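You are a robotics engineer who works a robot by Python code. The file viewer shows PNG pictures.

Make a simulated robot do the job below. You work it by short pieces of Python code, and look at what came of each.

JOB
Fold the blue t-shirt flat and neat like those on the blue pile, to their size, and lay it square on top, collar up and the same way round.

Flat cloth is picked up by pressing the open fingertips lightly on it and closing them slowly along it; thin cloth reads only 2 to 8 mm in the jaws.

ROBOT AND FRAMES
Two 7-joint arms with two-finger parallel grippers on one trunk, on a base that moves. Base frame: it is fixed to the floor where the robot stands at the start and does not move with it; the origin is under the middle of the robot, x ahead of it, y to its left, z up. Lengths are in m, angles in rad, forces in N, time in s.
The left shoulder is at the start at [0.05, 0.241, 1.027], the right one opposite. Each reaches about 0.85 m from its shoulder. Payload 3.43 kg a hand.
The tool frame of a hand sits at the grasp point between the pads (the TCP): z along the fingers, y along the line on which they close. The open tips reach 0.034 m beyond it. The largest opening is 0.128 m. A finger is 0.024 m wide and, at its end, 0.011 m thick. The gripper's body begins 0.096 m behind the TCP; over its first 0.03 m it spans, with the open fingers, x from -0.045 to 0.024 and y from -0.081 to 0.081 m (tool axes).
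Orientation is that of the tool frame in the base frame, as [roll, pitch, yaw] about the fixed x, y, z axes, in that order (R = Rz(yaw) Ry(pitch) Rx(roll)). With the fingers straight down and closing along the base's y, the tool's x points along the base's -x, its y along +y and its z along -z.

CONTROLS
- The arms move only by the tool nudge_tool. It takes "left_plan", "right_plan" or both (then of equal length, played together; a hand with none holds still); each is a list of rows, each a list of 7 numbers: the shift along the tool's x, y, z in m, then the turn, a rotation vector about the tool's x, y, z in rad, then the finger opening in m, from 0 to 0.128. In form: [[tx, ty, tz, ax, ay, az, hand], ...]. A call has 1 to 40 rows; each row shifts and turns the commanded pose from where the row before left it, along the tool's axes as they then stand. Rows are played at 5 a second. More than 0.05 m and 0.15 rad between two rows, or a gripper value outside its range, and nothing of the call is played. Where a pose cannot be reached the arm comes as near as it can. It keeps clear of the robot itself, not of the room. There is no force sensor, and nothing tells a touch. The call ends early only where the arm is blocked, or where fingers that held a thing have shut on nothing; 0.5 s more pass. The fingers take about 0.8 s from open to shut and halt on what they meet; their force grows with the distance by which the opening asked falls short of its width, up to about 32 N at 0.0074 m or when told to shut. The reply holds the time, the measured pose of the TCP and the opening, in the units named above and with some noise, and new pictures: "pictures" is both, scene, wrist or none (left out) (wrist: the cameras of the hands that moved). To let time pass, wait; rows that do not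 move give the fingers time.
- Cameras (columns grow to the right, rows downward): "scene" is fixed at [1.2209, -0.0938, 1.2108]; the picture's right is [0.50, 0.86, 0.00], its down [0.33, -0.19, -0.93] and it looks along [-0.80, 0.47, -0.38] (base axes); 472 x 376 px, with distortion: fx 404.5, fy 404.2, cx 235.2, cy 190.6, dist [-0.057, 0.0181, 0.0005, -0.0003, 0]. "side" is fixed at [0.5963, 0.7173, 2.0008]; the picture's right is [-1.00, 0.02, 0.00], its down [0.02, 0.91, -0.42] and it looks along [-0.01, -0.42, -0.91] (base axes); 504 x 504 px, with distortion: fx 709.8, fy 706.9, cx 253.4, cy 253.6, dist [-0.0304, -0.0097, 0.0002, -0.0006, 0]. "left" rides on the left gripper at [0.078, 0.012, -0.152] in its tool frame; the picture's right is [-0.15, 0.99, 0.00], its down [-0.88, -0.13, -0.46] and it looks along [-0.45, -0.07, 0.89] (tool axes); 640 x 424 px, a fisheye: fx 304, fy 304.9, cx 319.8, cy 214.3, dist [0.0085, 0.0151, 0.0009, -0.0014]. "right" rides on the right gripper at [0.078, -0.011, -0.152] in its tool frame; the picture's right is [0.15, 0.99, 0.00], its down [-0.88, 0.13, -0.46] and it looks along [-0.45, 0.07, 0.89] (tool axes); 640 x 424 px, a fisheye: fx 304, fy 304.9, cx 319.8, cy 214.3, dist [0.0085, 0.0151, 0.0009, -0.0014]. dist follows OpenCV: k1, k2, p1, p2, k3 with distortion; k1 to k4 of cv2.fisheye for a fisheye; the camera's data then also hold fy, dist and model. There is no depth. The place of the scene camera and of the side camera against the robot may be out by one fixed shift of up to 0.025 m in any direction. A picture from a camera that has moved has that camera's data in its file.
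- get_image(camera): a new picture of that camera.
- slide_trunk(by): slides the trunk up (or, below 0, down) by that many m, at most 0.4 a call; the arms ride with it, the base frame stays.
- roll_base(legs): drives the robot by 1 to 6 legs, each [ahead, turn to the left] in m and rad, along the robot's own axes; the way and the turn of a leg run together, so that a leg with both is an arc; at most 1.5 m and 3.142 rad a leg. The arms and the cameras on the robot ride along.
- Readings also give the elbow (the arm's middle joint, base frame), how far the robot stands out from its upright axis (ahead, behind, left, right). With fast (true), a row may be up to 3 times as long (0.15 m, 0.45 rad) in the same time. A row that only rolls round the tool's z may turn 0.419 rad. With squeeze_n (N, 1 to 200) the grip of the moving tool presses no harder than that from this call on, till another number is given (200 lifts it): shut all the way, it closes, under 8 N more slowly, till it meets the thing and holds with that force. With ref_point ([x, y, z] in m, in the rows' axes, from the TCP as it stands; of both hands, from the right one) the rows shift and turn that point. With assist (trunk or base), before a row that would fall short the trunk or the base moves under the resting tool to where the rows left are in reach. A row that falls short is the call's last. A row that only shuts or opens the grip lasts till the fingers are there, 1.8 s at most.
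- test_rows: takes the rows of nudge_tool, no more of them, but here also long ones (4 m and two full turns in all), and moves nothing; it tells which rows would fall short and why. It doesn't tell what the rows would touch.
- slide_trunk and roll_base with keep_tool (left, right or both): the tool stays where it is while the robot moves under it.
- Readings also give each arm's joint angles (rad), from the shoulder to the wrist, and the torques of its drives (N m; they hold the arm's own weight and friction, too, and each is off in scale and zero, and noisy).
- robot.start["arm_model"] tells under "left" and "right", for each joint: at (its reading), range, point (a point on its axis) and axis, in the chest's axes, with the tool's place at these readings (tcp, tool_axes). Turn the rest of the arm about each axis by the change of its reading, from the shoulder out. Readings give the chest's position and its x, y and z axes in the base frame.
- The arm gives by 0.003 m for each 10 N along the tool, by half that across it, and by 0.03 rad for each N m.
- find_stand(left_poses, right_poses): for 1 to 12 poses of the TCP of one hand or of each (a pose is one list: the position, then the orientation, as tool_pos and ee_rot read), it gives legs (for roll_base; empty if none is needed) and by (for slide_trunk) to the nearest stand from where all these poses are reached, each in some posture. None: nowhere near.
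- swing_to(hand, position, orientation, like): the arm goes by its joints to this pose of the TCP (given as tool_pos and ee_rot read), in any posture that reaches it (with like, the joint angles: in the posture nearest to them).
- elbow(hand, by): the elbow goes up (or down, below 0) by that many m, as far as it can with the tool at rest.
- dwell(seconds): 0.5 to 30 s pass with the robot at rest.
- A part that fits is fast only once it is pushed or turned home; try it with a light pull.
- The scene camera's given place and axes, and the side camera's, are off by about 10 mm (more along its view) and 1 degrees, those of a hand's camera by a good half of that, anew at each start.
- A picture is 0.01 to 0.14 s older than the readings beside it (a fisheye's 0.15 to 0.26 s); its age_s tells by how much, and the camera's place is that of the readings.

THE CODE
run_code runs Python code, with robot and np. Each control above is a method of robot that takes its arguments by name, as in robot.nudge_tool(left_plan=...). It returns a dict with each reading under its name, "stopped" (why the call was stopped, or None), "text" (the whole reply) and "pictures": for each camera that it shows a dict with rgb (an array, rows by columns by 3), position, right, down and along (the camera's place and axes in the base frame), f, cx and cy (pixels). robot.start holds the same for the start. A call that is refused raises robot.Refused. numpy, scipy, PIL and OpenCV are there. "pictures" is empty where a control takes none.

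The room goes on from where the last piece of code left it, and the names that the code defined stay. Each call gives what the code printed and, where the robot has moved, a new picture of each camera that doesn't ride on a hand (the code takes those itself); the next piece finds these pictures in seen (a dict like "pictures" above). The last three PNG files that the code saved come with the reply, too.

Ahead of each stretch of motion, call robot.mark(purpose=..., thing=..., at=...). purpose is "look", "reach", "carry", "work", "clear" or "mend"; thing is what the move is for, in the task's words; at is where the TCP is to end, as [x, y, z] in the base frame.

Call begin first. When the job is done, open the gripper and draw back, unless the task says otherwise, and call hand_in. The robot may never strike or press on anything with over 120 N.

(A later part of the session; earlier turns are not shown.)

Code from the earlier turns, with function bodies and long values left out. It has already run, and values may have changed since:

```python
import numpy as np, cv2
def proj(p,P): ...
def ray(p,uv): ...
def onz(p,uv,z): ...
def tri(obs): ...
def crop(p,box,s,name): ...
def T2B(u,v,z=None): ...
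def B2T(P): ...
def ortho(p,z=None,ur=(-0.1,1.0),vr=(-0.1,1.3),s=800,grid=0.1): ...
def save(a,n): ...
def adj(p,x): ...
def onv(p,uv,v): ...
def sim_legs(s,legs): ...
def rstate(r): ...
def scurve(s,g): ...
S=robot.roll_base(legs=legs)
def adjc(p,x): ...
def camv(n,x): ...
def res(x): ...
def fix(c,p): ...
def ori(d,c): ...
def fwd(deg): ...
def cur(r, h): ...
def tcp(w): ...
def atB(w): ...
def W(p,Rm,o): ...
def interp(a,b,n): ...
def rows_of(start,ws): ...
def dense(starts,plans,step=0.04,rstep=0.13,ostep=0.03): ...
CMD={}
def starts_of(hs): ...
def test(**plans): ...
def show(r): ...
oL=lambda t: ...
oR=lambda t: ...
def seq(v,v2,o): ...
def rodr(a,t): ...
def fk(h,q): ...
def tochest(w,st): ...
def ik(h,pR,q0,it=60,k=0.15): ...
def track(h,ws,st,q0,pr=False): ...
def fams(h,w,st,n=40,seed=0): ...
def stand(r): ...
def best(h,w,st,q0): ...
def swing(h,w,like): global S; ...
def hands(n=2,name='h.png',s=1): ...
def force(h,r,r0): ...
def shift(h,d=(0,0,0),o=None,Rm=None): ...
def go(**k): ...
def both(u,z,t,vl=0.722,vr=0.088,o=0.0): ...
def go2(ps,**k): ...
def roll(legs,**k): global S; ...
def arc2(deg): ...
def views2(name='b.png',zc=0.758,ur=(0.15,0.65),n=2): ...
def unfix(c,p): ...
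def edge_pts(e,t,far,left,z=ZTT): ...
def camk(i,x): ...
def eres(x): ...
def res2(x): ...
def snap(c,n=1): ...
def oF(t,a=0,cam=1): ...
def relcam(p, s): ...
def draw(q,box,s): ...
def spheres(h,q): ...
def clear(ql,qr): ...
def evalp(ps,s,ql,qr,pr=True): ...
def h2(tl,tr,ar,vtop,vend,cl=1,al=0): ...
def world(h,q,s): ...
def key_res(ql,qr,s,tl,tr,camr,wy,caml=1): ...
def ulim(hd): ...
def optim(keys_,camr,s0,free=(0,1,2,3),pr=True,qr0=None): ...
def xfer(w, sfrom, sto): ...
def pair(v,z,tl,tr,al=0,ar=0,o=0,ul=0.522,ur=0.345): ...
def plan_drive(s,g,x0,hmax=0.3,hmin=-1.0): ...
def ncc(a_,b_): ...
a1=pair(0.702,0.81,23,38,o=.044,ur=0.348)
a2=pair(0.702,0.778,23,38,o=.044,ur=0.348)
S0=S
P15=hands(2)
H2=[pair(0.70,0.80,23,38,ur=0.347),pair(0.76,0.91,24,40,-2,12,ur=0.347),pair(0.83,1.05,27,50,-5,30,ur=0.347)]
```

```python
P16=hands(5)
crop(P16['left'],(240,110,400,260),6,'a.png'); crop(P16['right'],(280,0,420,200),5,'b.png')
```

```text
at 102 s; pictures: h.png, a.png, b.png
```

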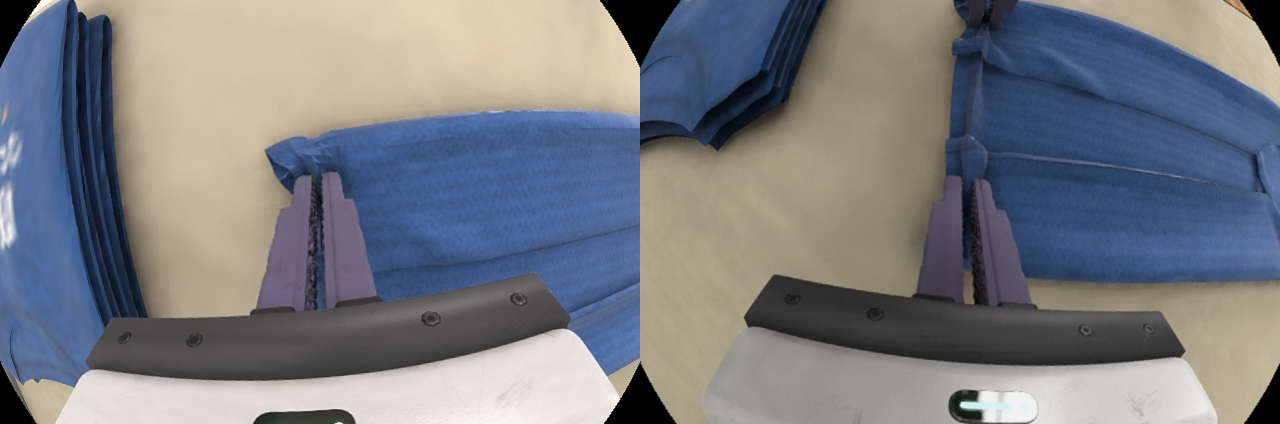

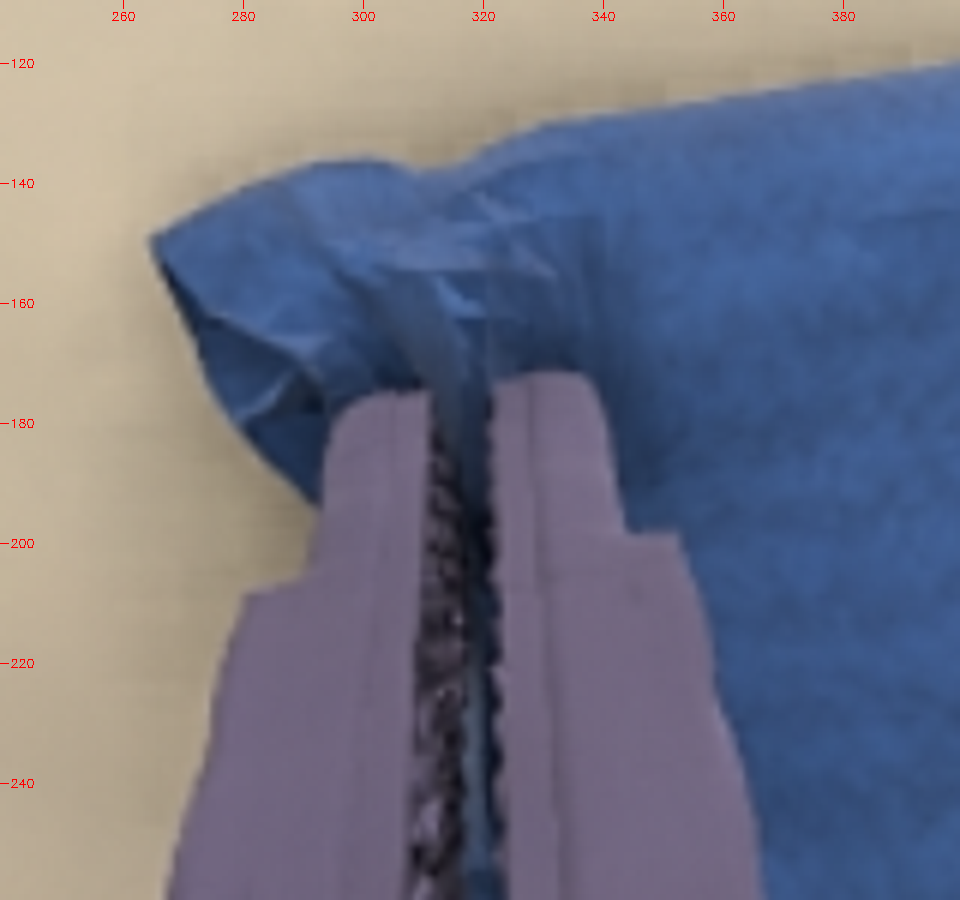

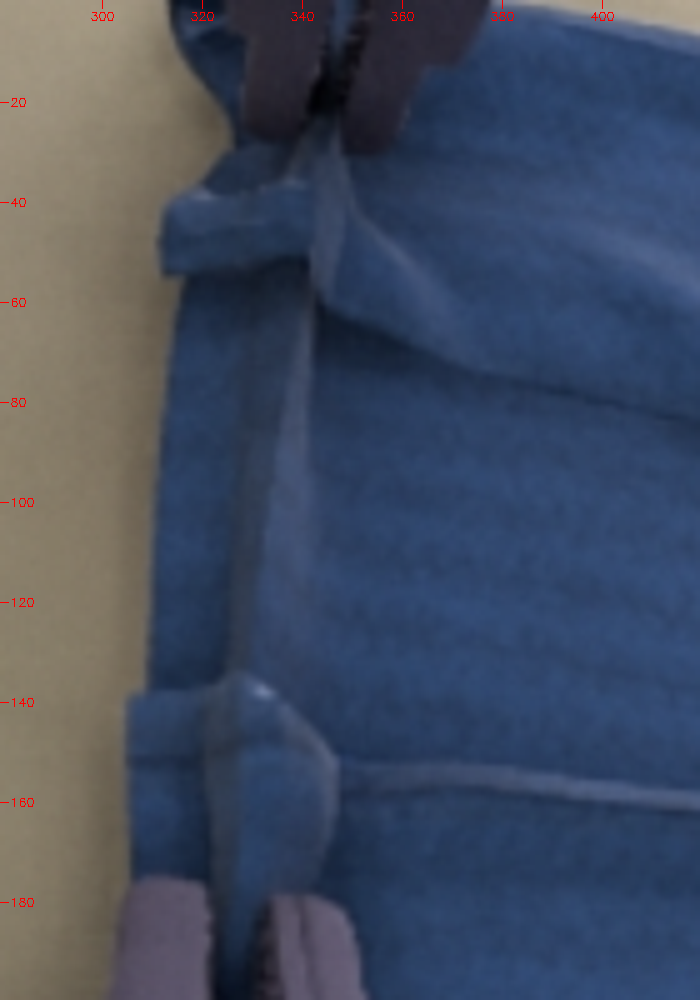

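```python
robot.mark(purpose='work',thing='blue t-shirt',at=atB(H2[-1][0]))
go2(H2[:2],step=0.02)
P17=hands(2)
```

```text
t 104.9 stopped None base [-0.211  0.689 -0.232] chest z 1.0274
left tip [0.5228 0.7595 0.9102] err mm [ 0.8 -0.5  0.2] dir [ 0.407 -0.013 -0.913] open 0.0051 elbow [0.19 0.96 1.12] 
   q [1.911, 0.438, -1.787, 1.011, 1.578, -1.372, -2.374] tq [20.62, -1.02, 3.17, -2.6, -0.52, 0.49, -0.05]
right tip [0.3484 0.7595 0.9106] err mm [ 1.4 -0.5  0.6] dir [ 0.632  0.132 -0.764] open 0.007 elbow [0.07 0.44 1.15] 
   q [1.991, -0.152, -1.724, 1.41, -1.787, 1.141, 1.251] tq [12.14, 3.32, 5.4, -2.56, -0.82, -0.33, -0.08]
at 105 s; pictures: scene, side, h.png
```

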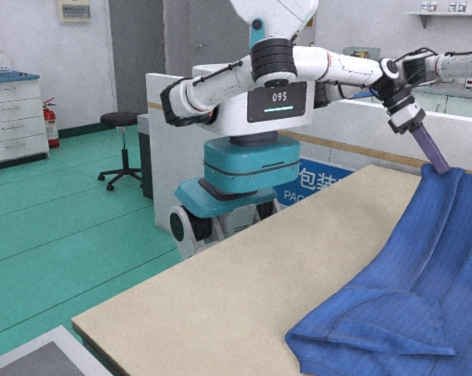

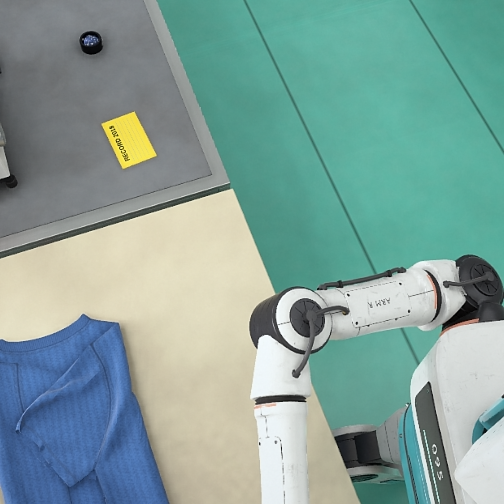

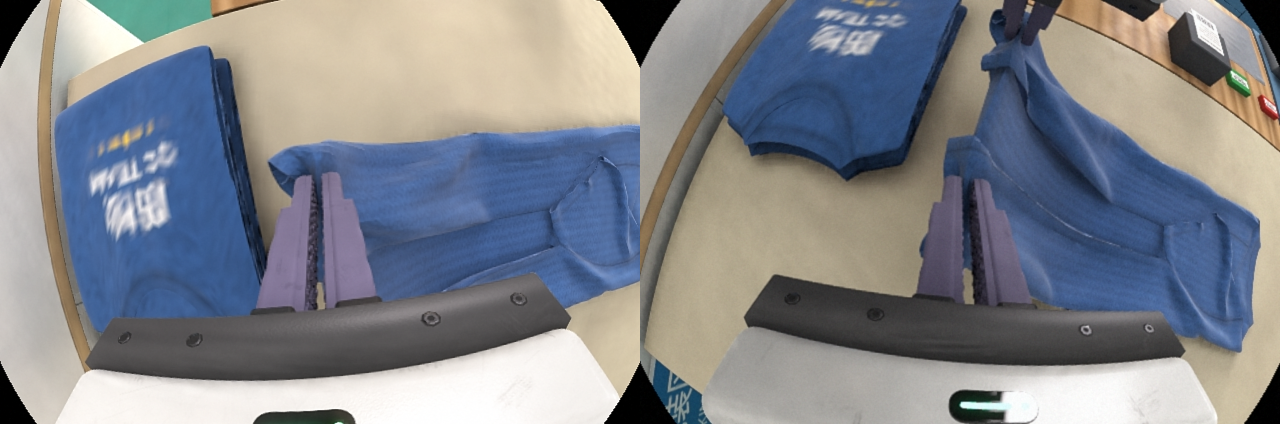

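```python
go2(H2[2:],step=0.02)
P18=hands(2); sd=snap('side',2); sc=snap('scene',2)
save(np.hstack([ortho(sd,z=0.756,ur=(0.2,0.65),vr=(0.2,0.8),s=1200,grid=0.05),ortho(sc,z=0.756,ur=(0.2,0.65),vr=(0.2,0.8),s=1200,grid=0.05)]),'a.png')
save(np.hstack([ortho(P18[c],z=0.756,ur=(0.2,0.65),vr=(0.2,0.8),s=1200,grid=0.05) for c in ['left','right']]),'b.png')
```

```text
t 107.1 stopped None base [-0.211  0.689 -0.232] chest z 1.0277
left tip [0.522  0.8291 1.0503] err mm [ 0.  -0.9  0.3] dir [ 0.454 -0.041 -0.89 ] open 0.0051 elbow [0.16 0.98 1.17] 
   q [2.105, 0.492, -1.707, 0.848, 1.623, -1.553, -2.662] tq [19.0, -2.09, 2.6, -2.01, -0.41, 0.88, -0.03]
right tip [0.3478 0.8294 1.0507] err mm [ 0.8 -0.6  0.7] dir [ 0.664  0.383 -0.642] open 0.0069 elbow [0.06 0.45 1.18] 
   q [2.087, -0.161, -1.508, 1.271, -1.696, 1.054, 0.859] tq [11.45, 4.43, 5.36, -2.8, -0.74, -0.79, -0.09]
at 108 s; pictures: scene, side, h.png, a.png, b.png
```

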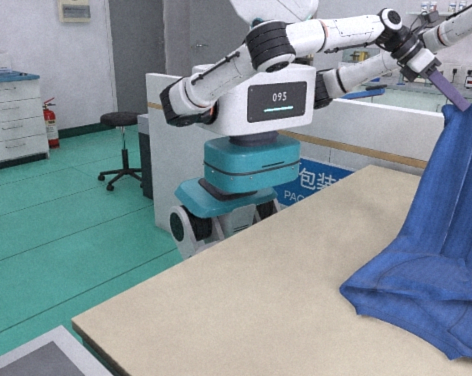

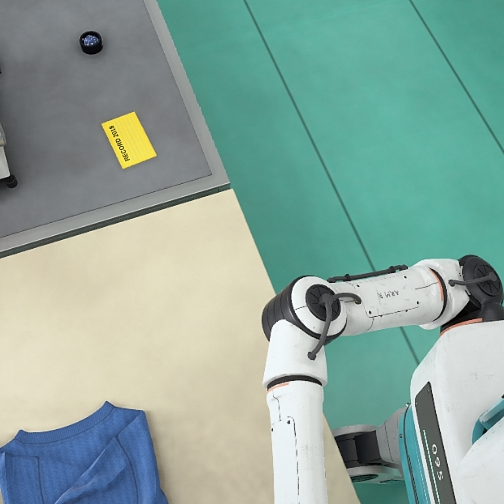

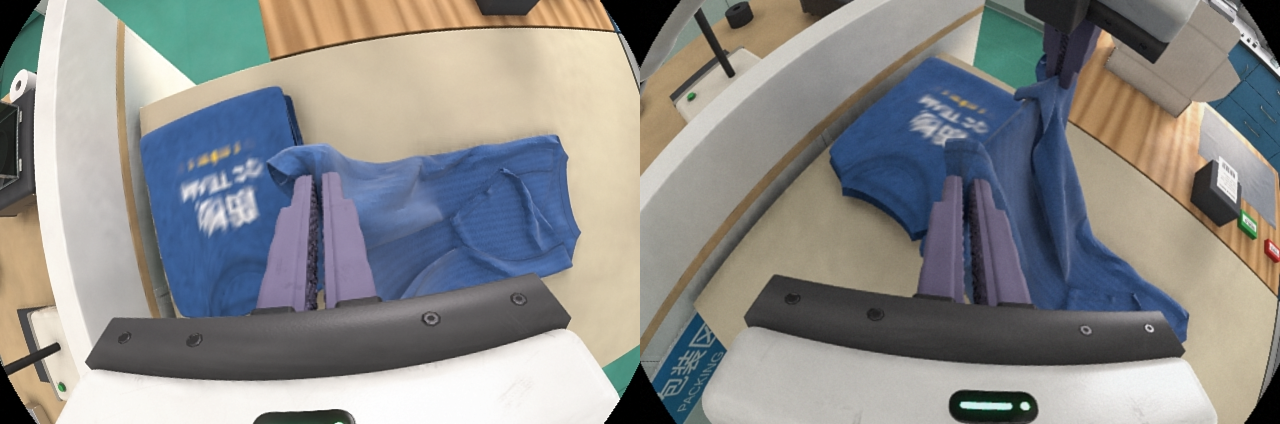

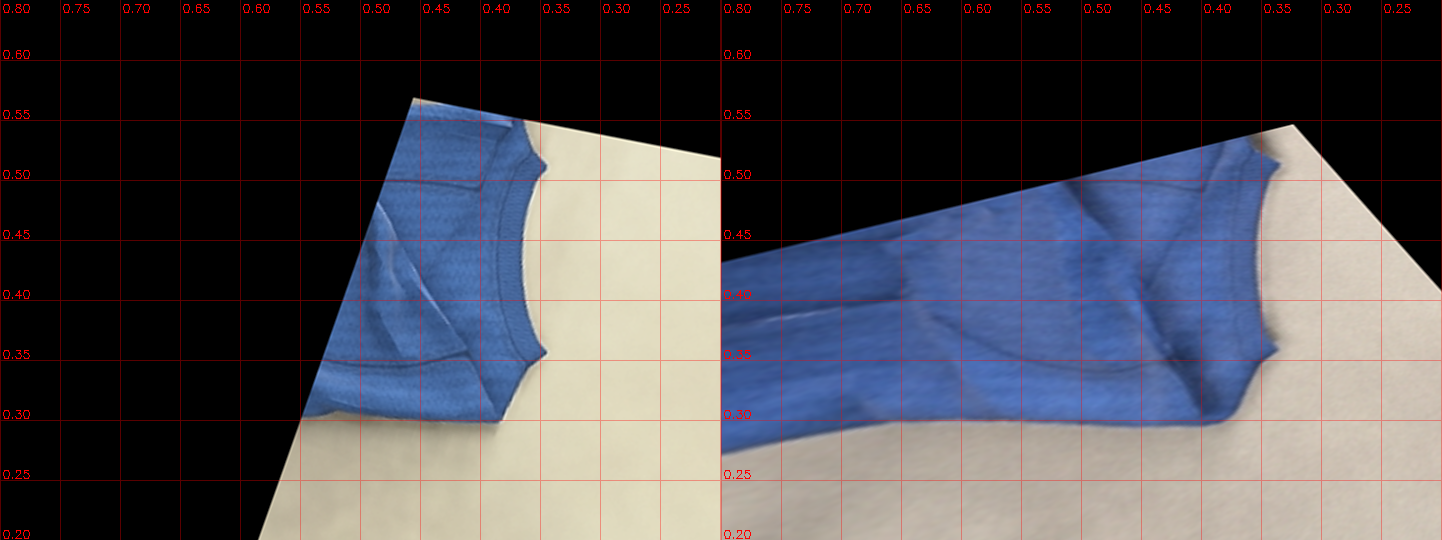

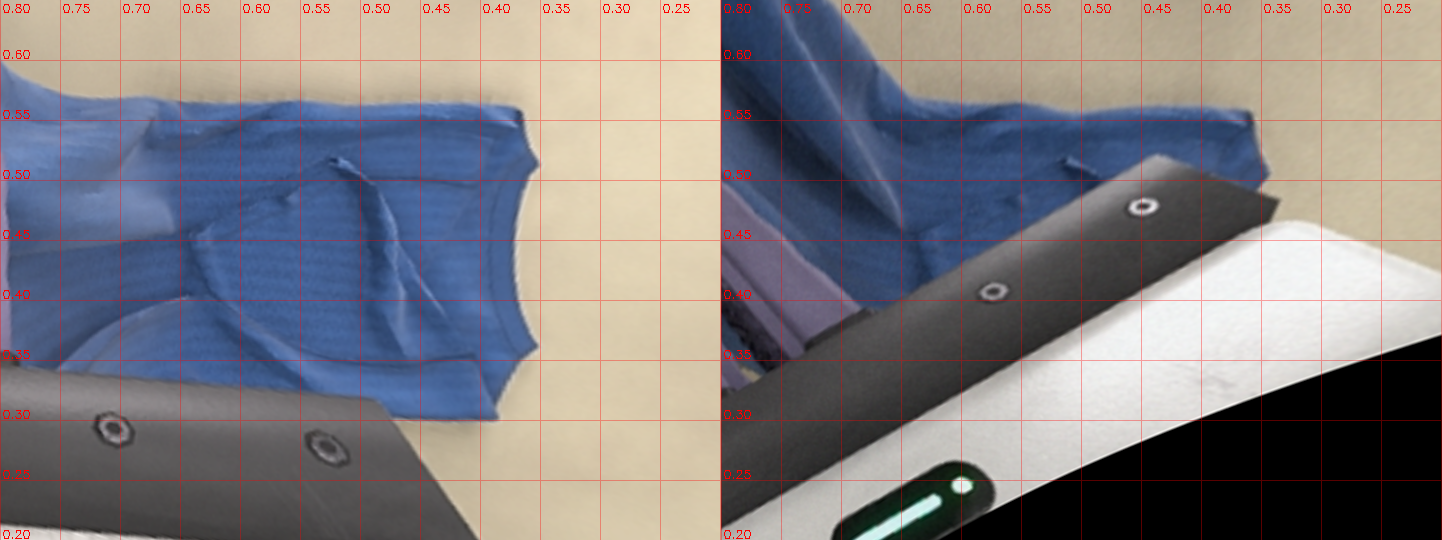

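```python
def ulim(hd): return -0.19
st=stand(S)
K=[([0.522,0.62,0.94],[0.347,0.62,0.94],2),([0.522,0.44,0.775],[0.347,0.44,0.775],3),([0.538,0.40,0.765],[0.328,0.40,0.765],8)]
s,o=optim(K,1,(st[0],st[1],-0.6,1.027),free=(2,))
s,o=optim(K[2:],1,(st[0],st[1],-0.6,1.027),free=(2,))
s,o=optim(K[:1],1,tuple(st),free=(3,))
s,o=optim(K[:2],1,(st[0],st[1],-0.6,1.027),free=(2,))
```

```text
cam 1 cost 0.76 stand [-0.211  0.689 -0.722  1.027]
 l e0.000 tilt 10 az   0 roll   0 q[ 2.   0.7 -1.7  0.9  1.6 -1.7 -2.3] r e0.000 tilt 46 az  13 roll  -1 q[ 1.9 -0.3 -1.6  1.3 -1.8  0.9  0.8] clear 0.096
 l e0.000 tilt 19 az  -2 roll   1 q[ 1.6  0.3 -1.8  0.6  1.5 -1.3 -2.1] r e0.000 tilt 31 az   0 roll  -1 q[ 1.6 -0.1 -1.7  1.1 -1.8  1.   0.6] clear 0.035
 l e0.000 tilt 33 az  -1 roll   0 q[ 1.6  0.2 -1.9  0.6  1.3 -1.2 -1.9] r e0.000 tilt 39 az   0 roll  -0 q[ 1.6  0.1 -1.7  1.4 -2.   0.9  0.7] clear 0.035
cam 1 cost 0.06 stand [-0.211  0.689 -0.852  1.027]
 l e0.000 tilt 23 az  -0 roll   0 q[ 1.6  0.4 -1.8  0.6  1.4 -1.3 -2. ] r e0.000 tilt 29 az  -0 roll  -0 q[ 1.6 -0.2 -1.7  0.9 -1.7  1.   0.3] clear 0.035
cam 1 cost 0.31 stand [-0.211  0.689 -0.232  1.087]
 l e0.000 tilt 24 az  -9 roll   2 q[ 1.8  0.1 -1.8  0.6  1.6 -1.3 -2.5] r e0.000 tilt 40 az   4 roll  -1 q[ 1.9  0.2 -1.8  1.7 -1.9  1.1  1.4] clear 0.035
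cam 1 cost 0.38 stand [-0.211  0.689 -0.612  1.027]
 l e0.000 tilt 13 az   0 roll   0 q[ 1.9  0.6 -1.7  0.8  1.6 -1.7 -2.3] r e0.000 tilt 38 az   7 roll  -1 q[ 1.9 -0.3 -1.6  1.2 -1.7  1.1  0.8] clear 0.051
 l e0.000 tilt 25 az  -4 roll   2 q[ 1.6  0.2 -1.7  0.6  1.3 -1.2 -2.1] r e0.000 tilt 38 az   1 roll  -0 q[ 1.6  0.1 -1.7  1.4 -2.   0.9  0.8] clear 0.035
at 108 s; pictures: none, as the robot has not moved
```

```python
def pr_(v,z,tl,tr,al=0,ar=0,o=0): return pair(v,z,tl,tr,al,ar,o,ul=0.522,ur=0.347)
M=[pr_(0.74,1.045,28,48,-7,20),pr_(0.68,1.01,29,47,-9,14),pr_(0.60,0.935,30,46,-12,10)]
ql,qr=evalp(M,st,np.array(S['left_joint angles']),np.array(S['right_joint angles']))
G2=st.copy(); G2[2]=-0.75
E=[M[-1],pr_(0.52,0.855,26,38,-6,4),pr_(0.445,0.785,24,36,0,0)]
evalp(E,G2,ql,qr)
r=test(left=[p[0] for p in M],right=[p[1] for p in M])
r2=test(left=[xfer(p[0],G2,st) for p in E],right=[xfer(p[1],G2,st) for p in E])
if 'every row' in r['text'] and 'every row' in r2['text']:
    robot.mark(purpose='work',thing='blue t-shirt',at=atB(E[-1][0]))
    go2(M,step=0.025)
    roll([[0,G2[2]-st[2]]],keep_tool='both')
    P19=hands(2)
```

```text
L [0.52 0.74 1.04] e0.000 m0.38 q4 0.71 q7 -2.62 | R e0.000 m0.42 q4 1.45 q7 1.01 | clear 0.038
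   L [0.52 0.68 1.01] e0.000 m0.46 q4 0.72 q7 -2.55 | R e0.000 m0.55 q4 1.62 q7 1.13 | clear 0.038
   L [0.52 0.6  0.94] e0.000 m0.45 q4 0.67 q7 -2.48 | R e0.000 m0.69 q4 1.83 q7 1.23 | clear 0.043
   L [0.52 0.6  0.94] e0.000 m0.48 q4 1.52 q7 -2.12 | R e0.000 m0.13 q4 1.29 q7 0.82 | clear 0.050
   L [0.52 0.52 0.86] e0.000 m0.56 q4 1.26 q7 -1.96 | R e0.000 m0.20 q4 1.22 q7 0.74 | clear 0.032
   L [0.52 0.44 0.78] e0.000 m0.63 q4 0.85 q7 -1.93 | R e0.000 m0.29 q4 1.18 q7 0.68 | clear 0.032
every row is in reach
every row is in reach
t 110.7 stopped None base [-0.211  0.689 -0.232] chest z 1.0265
left tip [0.5218 0.5992 0.9349] err mm [-0.2 -0.8 -0.1] dir [ 0.487 -0.106 -0.867] open 0.0046 elbow [0.18 0.84 1.12] 
   q [1.885, 0.052, -1.744, 0.689, 1.571, -1.3, -2.466] tq [21.99, 1.04, 2.41, -2.9, -0.31, 0.74, -0.11]
right tip [0.3477 0.5993 0.9355] err mm [ 0.7 -0.7  0.5] dir [ 0.707  0.124 -0.696] open 0.0069 elbow [0.03 0.29 1.15] 
   q [2.004, 0.354, -1.737, 1.834, -1.936, 1.103, 1.244] tq [12.64, -0.04, 6.04, -2.81, -0.75, -0.1, -0.08]
t 115.8 stopped None base [-0.212  0.69  -0.745] chest z 1.0272
left tip [0.5222 0.6042 0.9355] err mm [0. 0. 0.] dir [ 0.49  -0.103 -0.866] open 0.0046 elbow [0.28 0.91 1.12] 
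   q [2.105, 0.991, -1.88, 1.525, 1.398, -1.459, -2.105] tq [14.5, -3.18, 3.85, -1.86, -0.68, 0.61, -0.06]
right tip [0.3479 0.6031 0.9354] err mm [0. 0. 0.] dir [ 0.708  0.129 -0.695] open 0.0069 elbow [-0.06  0.36  1.12] 
   q [1.911, -0.26, -1.606, 1.306, -1.78, 0.927, 0.829] tq [11.42, 3.8, 5.73, -2.15, -0.65, -0.53, -0.07]
at 116 s; pictures: scene, side, h.png
```

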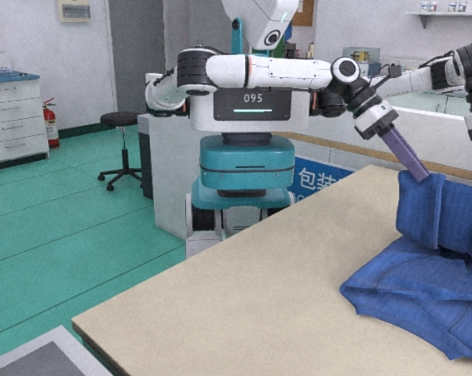

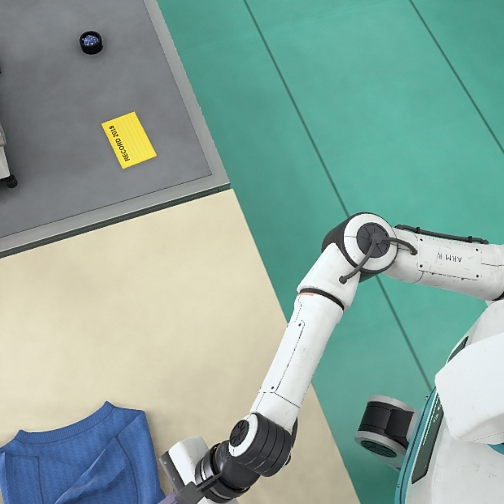

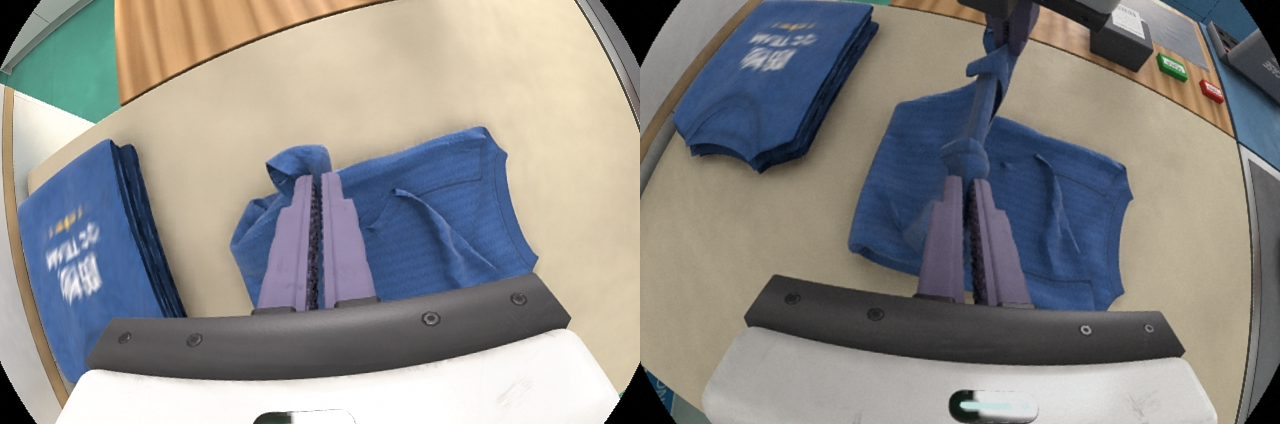

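```python
P19=hands(5)
crop(P19['left'],(200,100,420,320),4,'a.png'); crop(P19['right'],(190,0,430,300),3,'c.png')
save(np.hstack([ortho(P19[c],z=0.768,ur=(0.22,0.65),vr=(0.3,0.8),s=1400,grid=0.05) for c in ['left','right']]),'b.png')
```

```text
at 116 s; pictures: a.png, c.png, b.png
```

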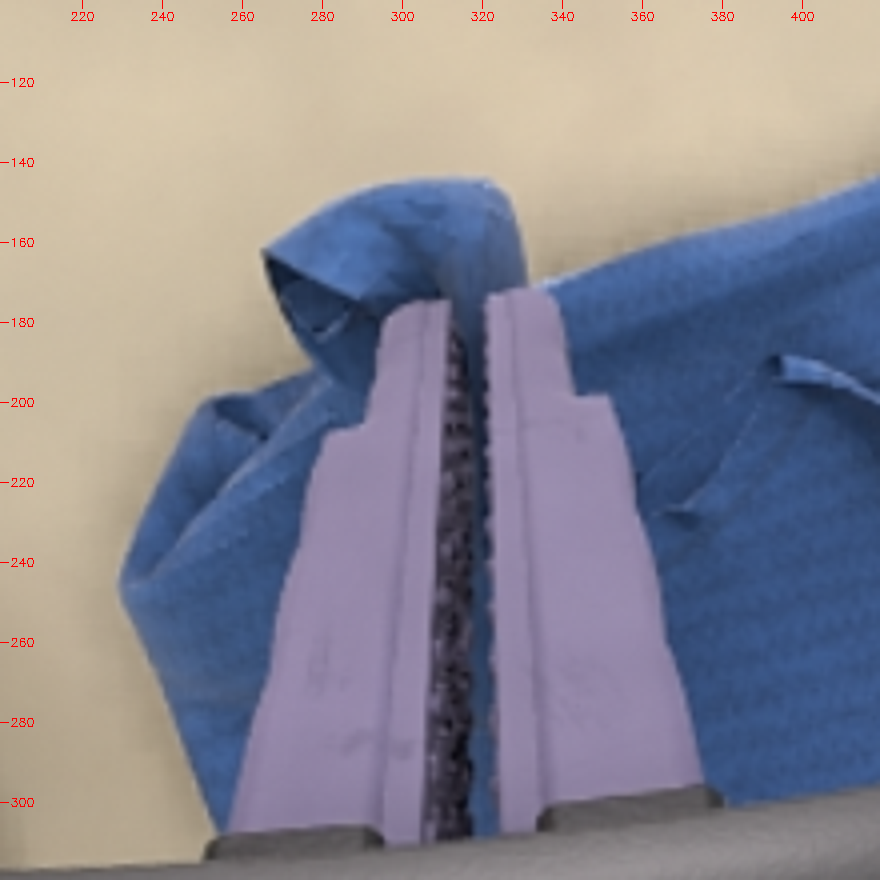

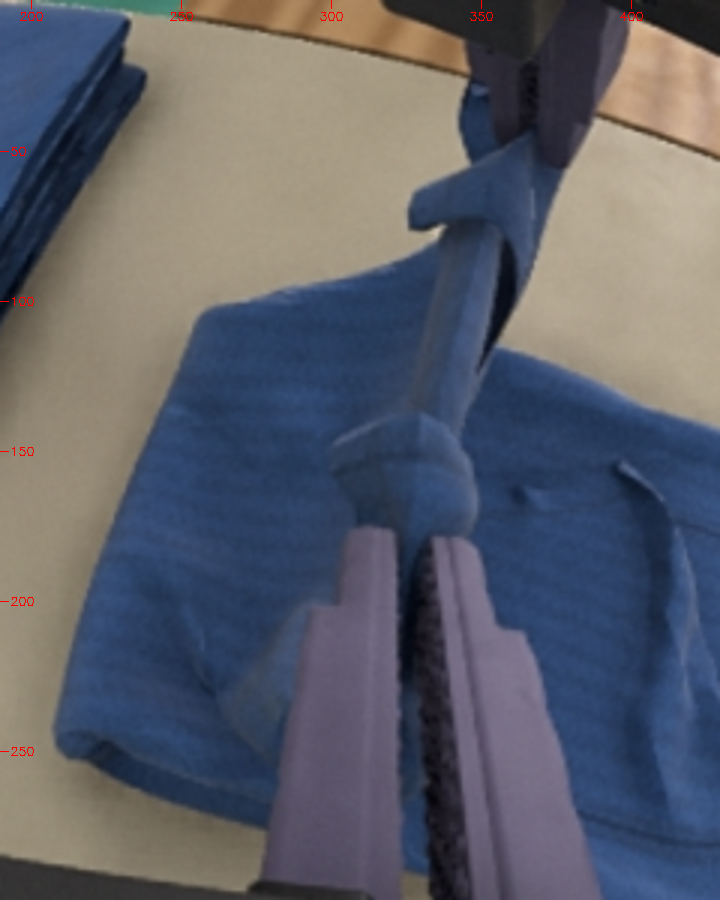

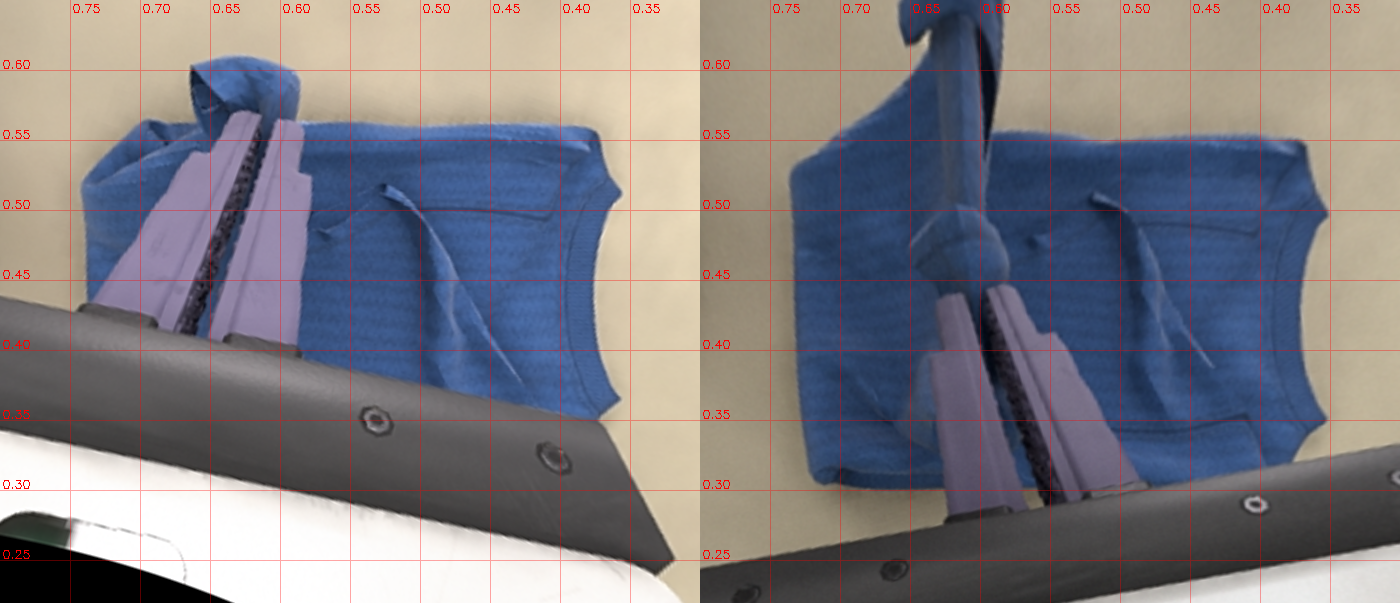

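```python
E=[pair(0.55,0.93,27,42,-5,5,ul=0.525,ur=0.346),pair(0.505,0.91,25,38,0,2,ul=0.526,ur=0.346)]
r=test(left=[p[0] for p in E],right=[p[1] for p in E])
if 'every row' in r['text']:
    go2(E,step=0.02)
    P20=hands(4)
    crop(P20['left'],(130,90,400,320),4,'a.png')
    save(np.hstack([ortho(P20[c],z=0.768,ur=(0.22,0.65),vr=(0.3,0.8),s=1400,grid=0.05) for c in ['left','right']]),'b.png')
```

```text
every row is in reach
t 117.6 stopped None base [-0.212  0.69  -0.745] chest z 1.0272
left tip [0.5254 0.5054 0.91  ] err mm [-0.6  0.4  0. ] dir [ 0.424 -0.001 -0.906] open 0.0046 elbow [0.28 0.78 1.12] 
   q [1.941, 0.579, -1.845, 1.054, 1.464, -1.499, -1.957] tq [19.9, -1.83, 3.33, -2.65, -0.72, 0.36, 0.0]
right tip [0.3462 0.5053 0.9098] err mm [ 0.2  0.3 -0.2] dir [ 0.613  0.018 -0.79 ] open 0.0068 elbow [-0.07  0.34  1.12] 
   q [1.873, -0.176, -1.628, 1.21, -1.669, 1.045, 0.714] tq [13.28, 3.03, 5.19, -1.96, -0.55, -0.41, -0.04]
at 119 s; pictures: scene, side, h.png, a.png, b.png
```

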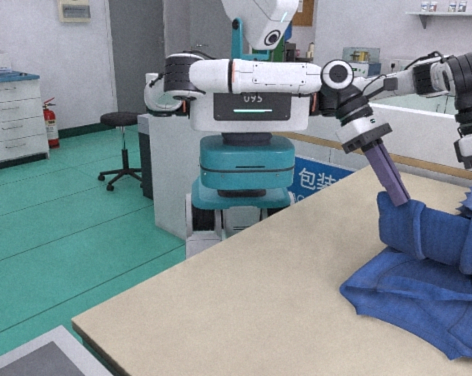

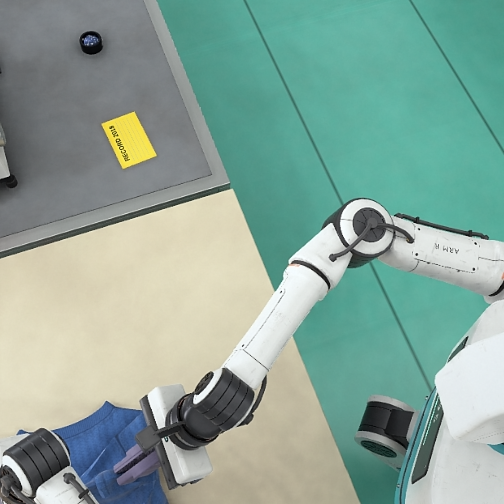

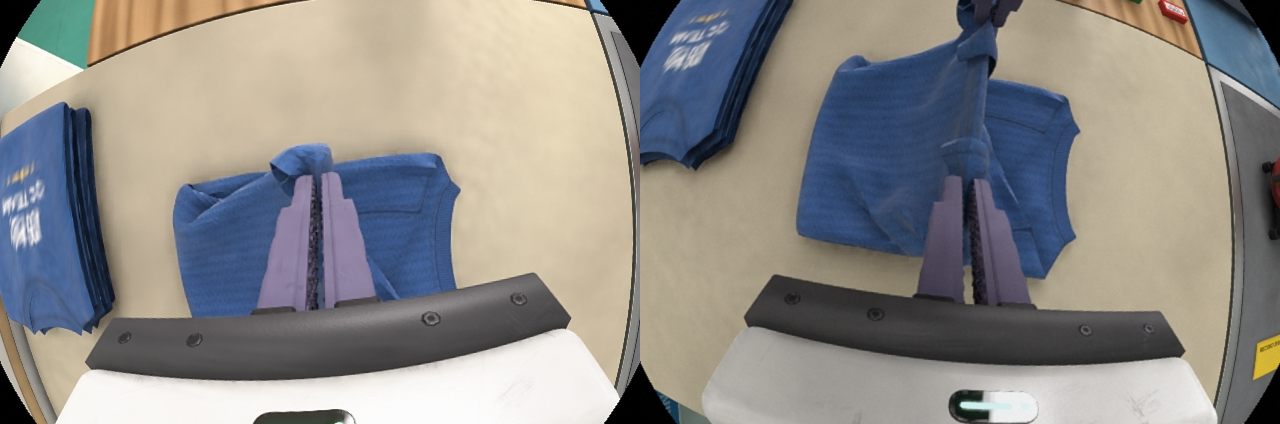

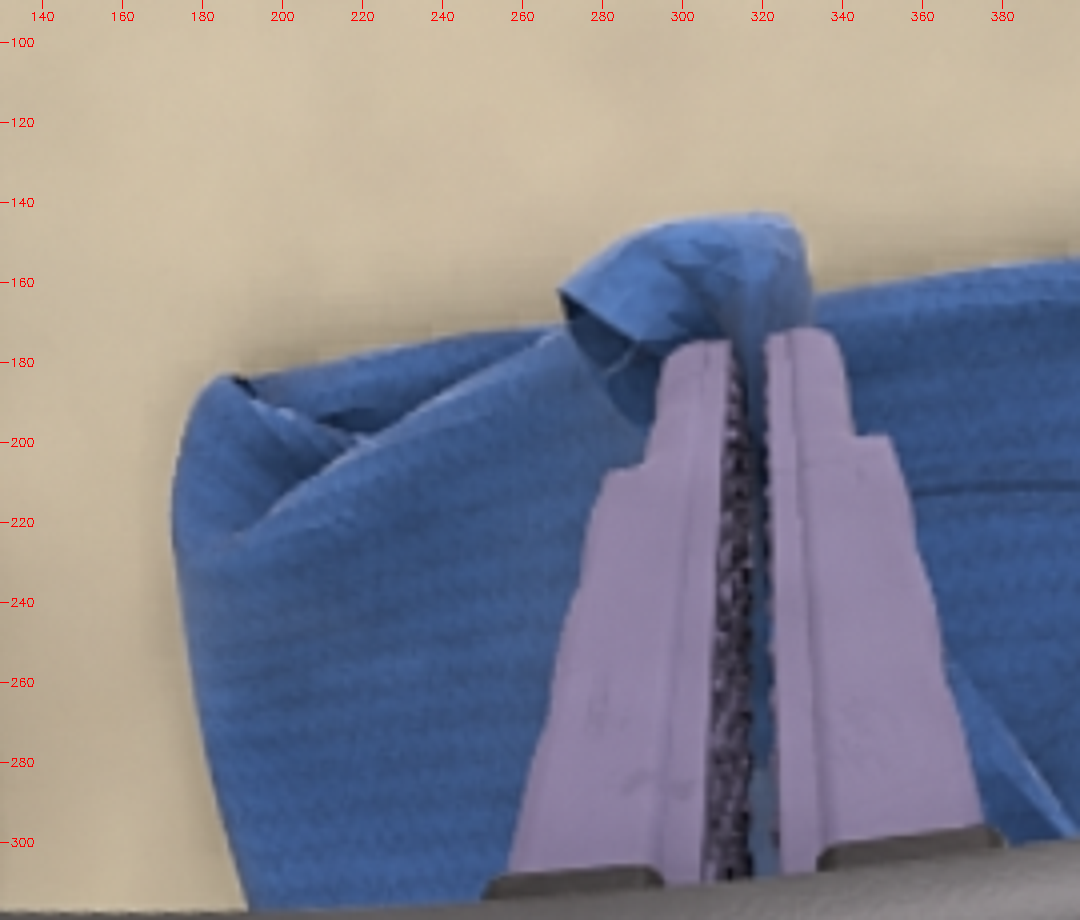

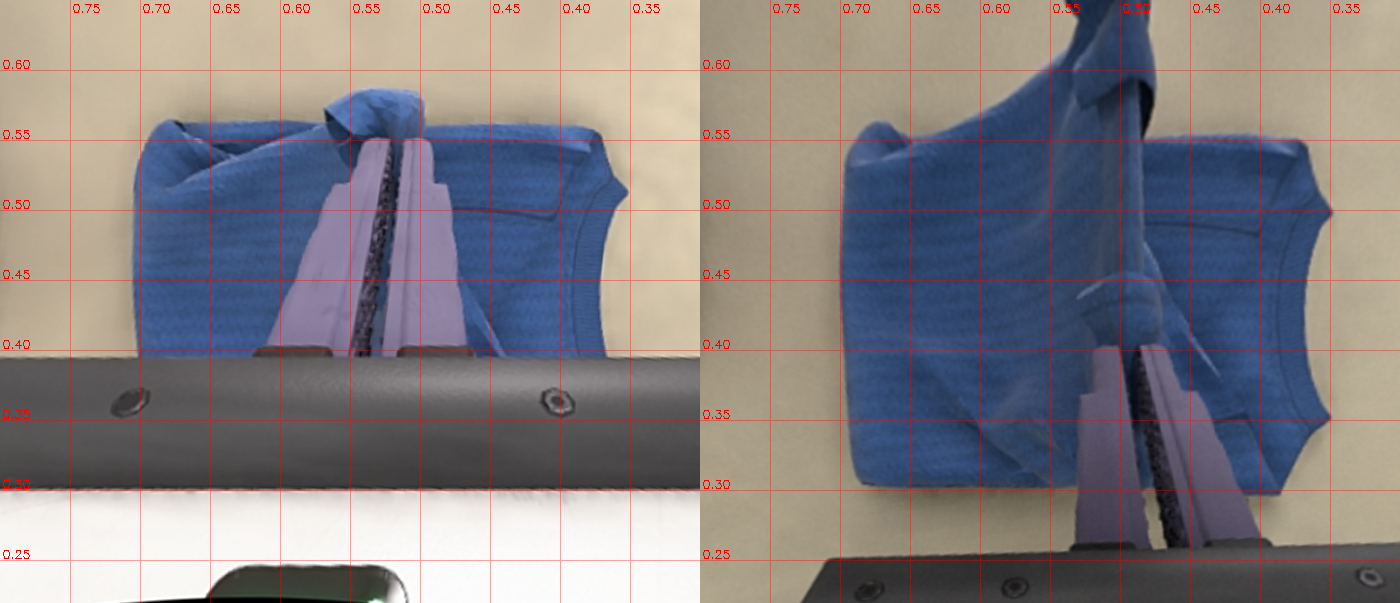

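```python
def pq(v,z,o,tl=24,tr=35): return (W([0.525,v,z],oF(tl),o),W([0.346,v,z+0.002],oF(tr),o))
E1=[pq(0.472,0.85,0),pq(0.452,0.80,0),pq(0.444,0.774,0)]
E2=[pq(0.426,0.776,0.045,26),pq(0.415,0.782,0.045,28,37),pq(0.385,0.786,0.045,32,39),pq(0.385,0.83,0.05,33,40)]
evalp(E1+E2,stand(S),np.array(S['left_joint angles']),np.array(S['right_joint angles']))
r=test(left=[p[0] for p in E1+E2],right=[p[1] for p in E1+E2])
if 'every row' in r['text']:
    go2(E1,step=0.018,quiet=True)
    robot.mark(purpose='clear',thing='blue t-shirt',at=atB(E2[-1][0]))
    go2(E2[:1],step=0.008,ostep=0.015)
    P21=hands(3)
    save(np.hstack([ortho(P21[c],z=0.765,ur=(0.22,0.65),vr=(0.3,0.8),s=1400,grid=0.05) for c in ['left','right']]),'b.png')
```

```text
L [0.52 0.47 0.85] e0.000 m0.56 q4 0.93 q7 -1.96 | R e0.000 m0.24 q4 1.16 q7 0.67 | clear 0.030
   L [0.52 0.45 0.8 ] e0.000 m0.62 q4 0.85 q7 -1.95 | R e0.000 m0.28 q4 1.17 q7 0.67 | clear 0.030
   L [0.52 0.44 0.77] e0.000 m0.65 q4 0.80 q7 -1.95 | R e0.000 m0.29 q4 1.16 q7 0.66 | clear 0.030
   L [0.52 0.43 0.78] e0.000 m0.65 q4 0.73 q7 -1.94 | R e0.000 m0.32 q4 1.15 q7 0.61 | clear 0.021
   L [0.52 0.42 0.78] e0.000 m0.65 q4 0.71 q7 -1.93 | R e0.000 m0.36 q4 1.19 q7 0.62 | clear 0.020
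   L [0.52 0.38 0.79] e0.000 m0.54 q4 0.57 q7 -1.93 | R e0.000 m0.43 q4 1.21 q7 0.57 | clear 0.009
   L [0.52 0.38 0.83] e0.000 m0.56 q4 0.60 q7 -1.94 | R e0.000 m0.45 q4 1.24 q7 0.57 | clear 0.008
every row is in reach
t 122.4 stopped None base [-0.212  0.69  -0.745] chest z 1.027
left tip [0.5246 0.4255 0.7758] err mm [-0.4 -0.5 -0.2] dir [ 0.439  0.002 -0.899] open 0.0446 elbow [0.27 0.69 1.05] 
   q [1.662, 0.319, -1.868, 0.75, 1.398, -1.285, -1.906] tq [22.31, 0.15, 2.17, -2.14, -0.55, 0.37, -0.03]
right tip [0.3455 0.426  0.7777] err mm [-0.5 -0.  -0.3] dir [ 0.574  0.006 -0.819] open 0.0449 elbow [-0.08  0.3   1.05] 
   q [1.646, -0.073, -1.778, 1.182, -1.773, 0.88, 0.646] tq [14.27, -0.09, 5.48, -1.2, -0.53, -0.46, -0.05]
at 122 s; pictures: scene, side, h.png, b.png
```

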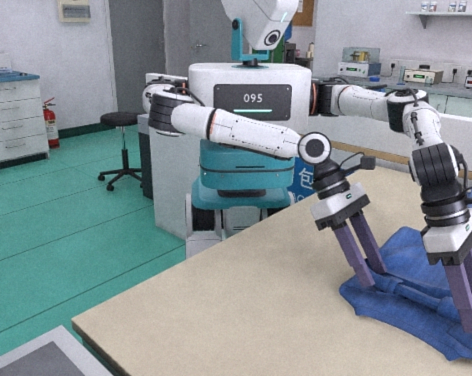

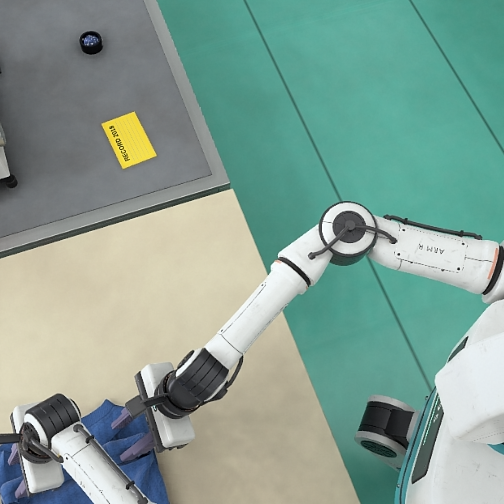

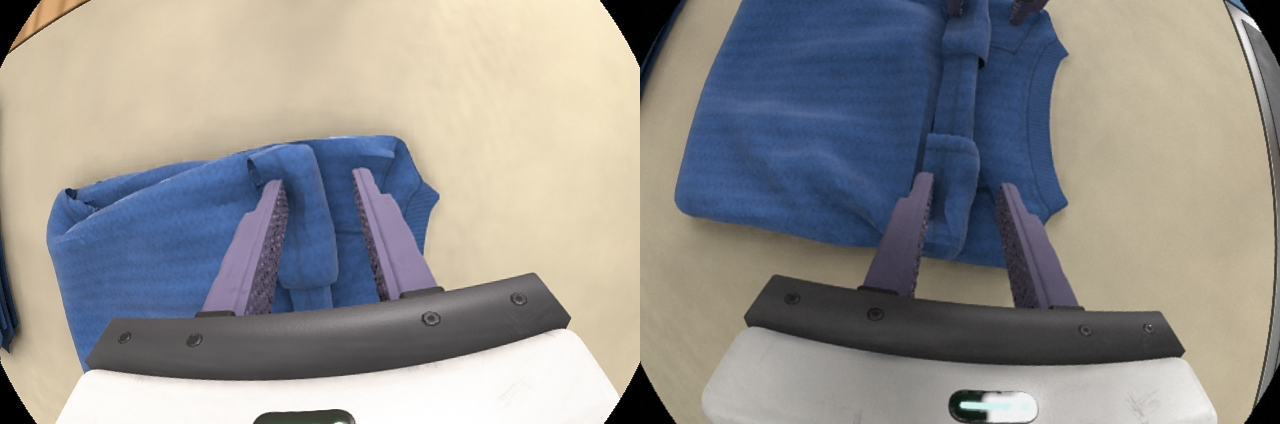

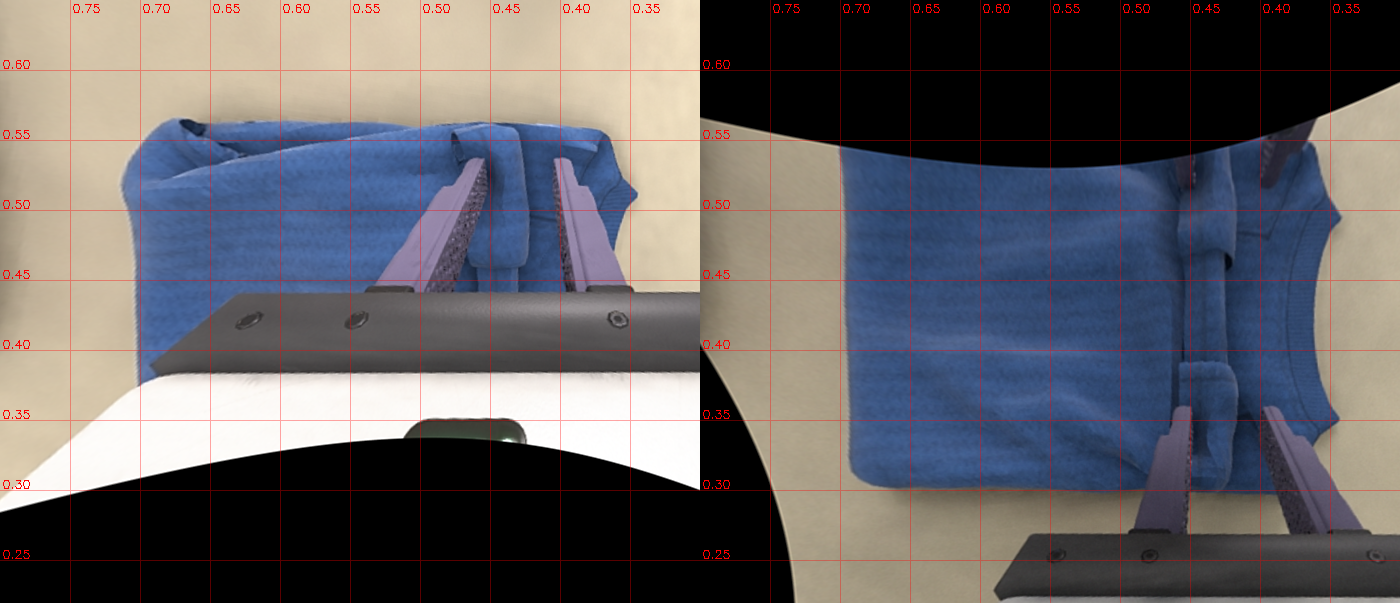

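```python
E3=[(W([0.526,0.424,0.7728],oF(27),0.045),W([0.346,0.424,0.7745],oF(36),0.045)),(W([0.527,0.39,0.7735],oF(31),0.045),W([0.346,0.39,0.775],oF(39),0.045)),(W([0.527,0.366,0.7755],oF(35),0.045),W([0.344,0.366,0.7765],oF(42),0.045)),(W([0.527,0.362,0.805],oF(35),0.045),W([0.340,0.362,0.805],oF(42),0.045))]
evalp(E3,stand(S),np.array(S['left_joint angles']),np.array(S['right_joint angles']))
r=test(left=[p[0] for p in E3],right=[p[1] for p in E3])
if 'every row' in r['text']:
    robot.mark(purpose='work',thing='blue t-shirt',at=atB(E3[-1][0]))
    go2(E3,step=0.009)
    P22=hands(3)
    save(np.hstack([ortho(P22[c],z=0.763,ur=(0.22,0.65),vr=(0.3,0.8),s=1400,grid=0.05) for c in ['left','right']]),'b.png')
```

```text
L [0.53 0.42 0.77] e0.000 m0.70 q4 0.74 q7 -1.91 | R e0.000 m0.33 q4 1.17 q7 0.64 | clear 0.022
   L [0.53 0.39 0.77] e0.000 m0.53 q4 0.56 q7 -1.93 | R e0.000 m0.42 q4 1.21 q7 0.61 | clear 0.015
   L [0.53 0.37 0.78] e0.000 m0.37 q4 0.41 q7 -1.94 | R e0.000 m0.49 q4 1.26 q7 0.60 | clear 0.009
   L [0.53 0.36 0.8 ] e0.000 m0.31 q4 0.35 q7 -2.00 | R e0.000 m0.52 q4 1.29 q7 0.58 | clear 0.011
every row is in reach
t 125.4 stopped None base [-0.212  0.69  -0.745] chest z 1.0266
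left tip [0.527  0.3619 0.8055] err mm [-0.  -0.1  0.5] dir [ 0.575  0.    -0.818] open 0.0446 elbow [0.21 0.62 1.04] 
   q [1.628, 0.035, -1.869, 0.393, 1.302, -1.25, -1.944] tq [22.21, -0.44, 1.03, -3.08, -0.61, 0.43, -0.08]
right tip [0.3397 0.3619 0.8046] err mm [-0.3 -0.1 -0.4] dir [ 0.668  0.002 -0.745] open 0.0449 elbow [-0.12  0.26  1.05] 
   q [1.672, 0.117, -1.789, 1.311, -1.829, 0.756, 0.634] tq [15.1, -0.04, 6.29, -1.2, -0.36, -0.5, -0.13]
at 125 s; pictures: scene, side, h.png, b.png
```

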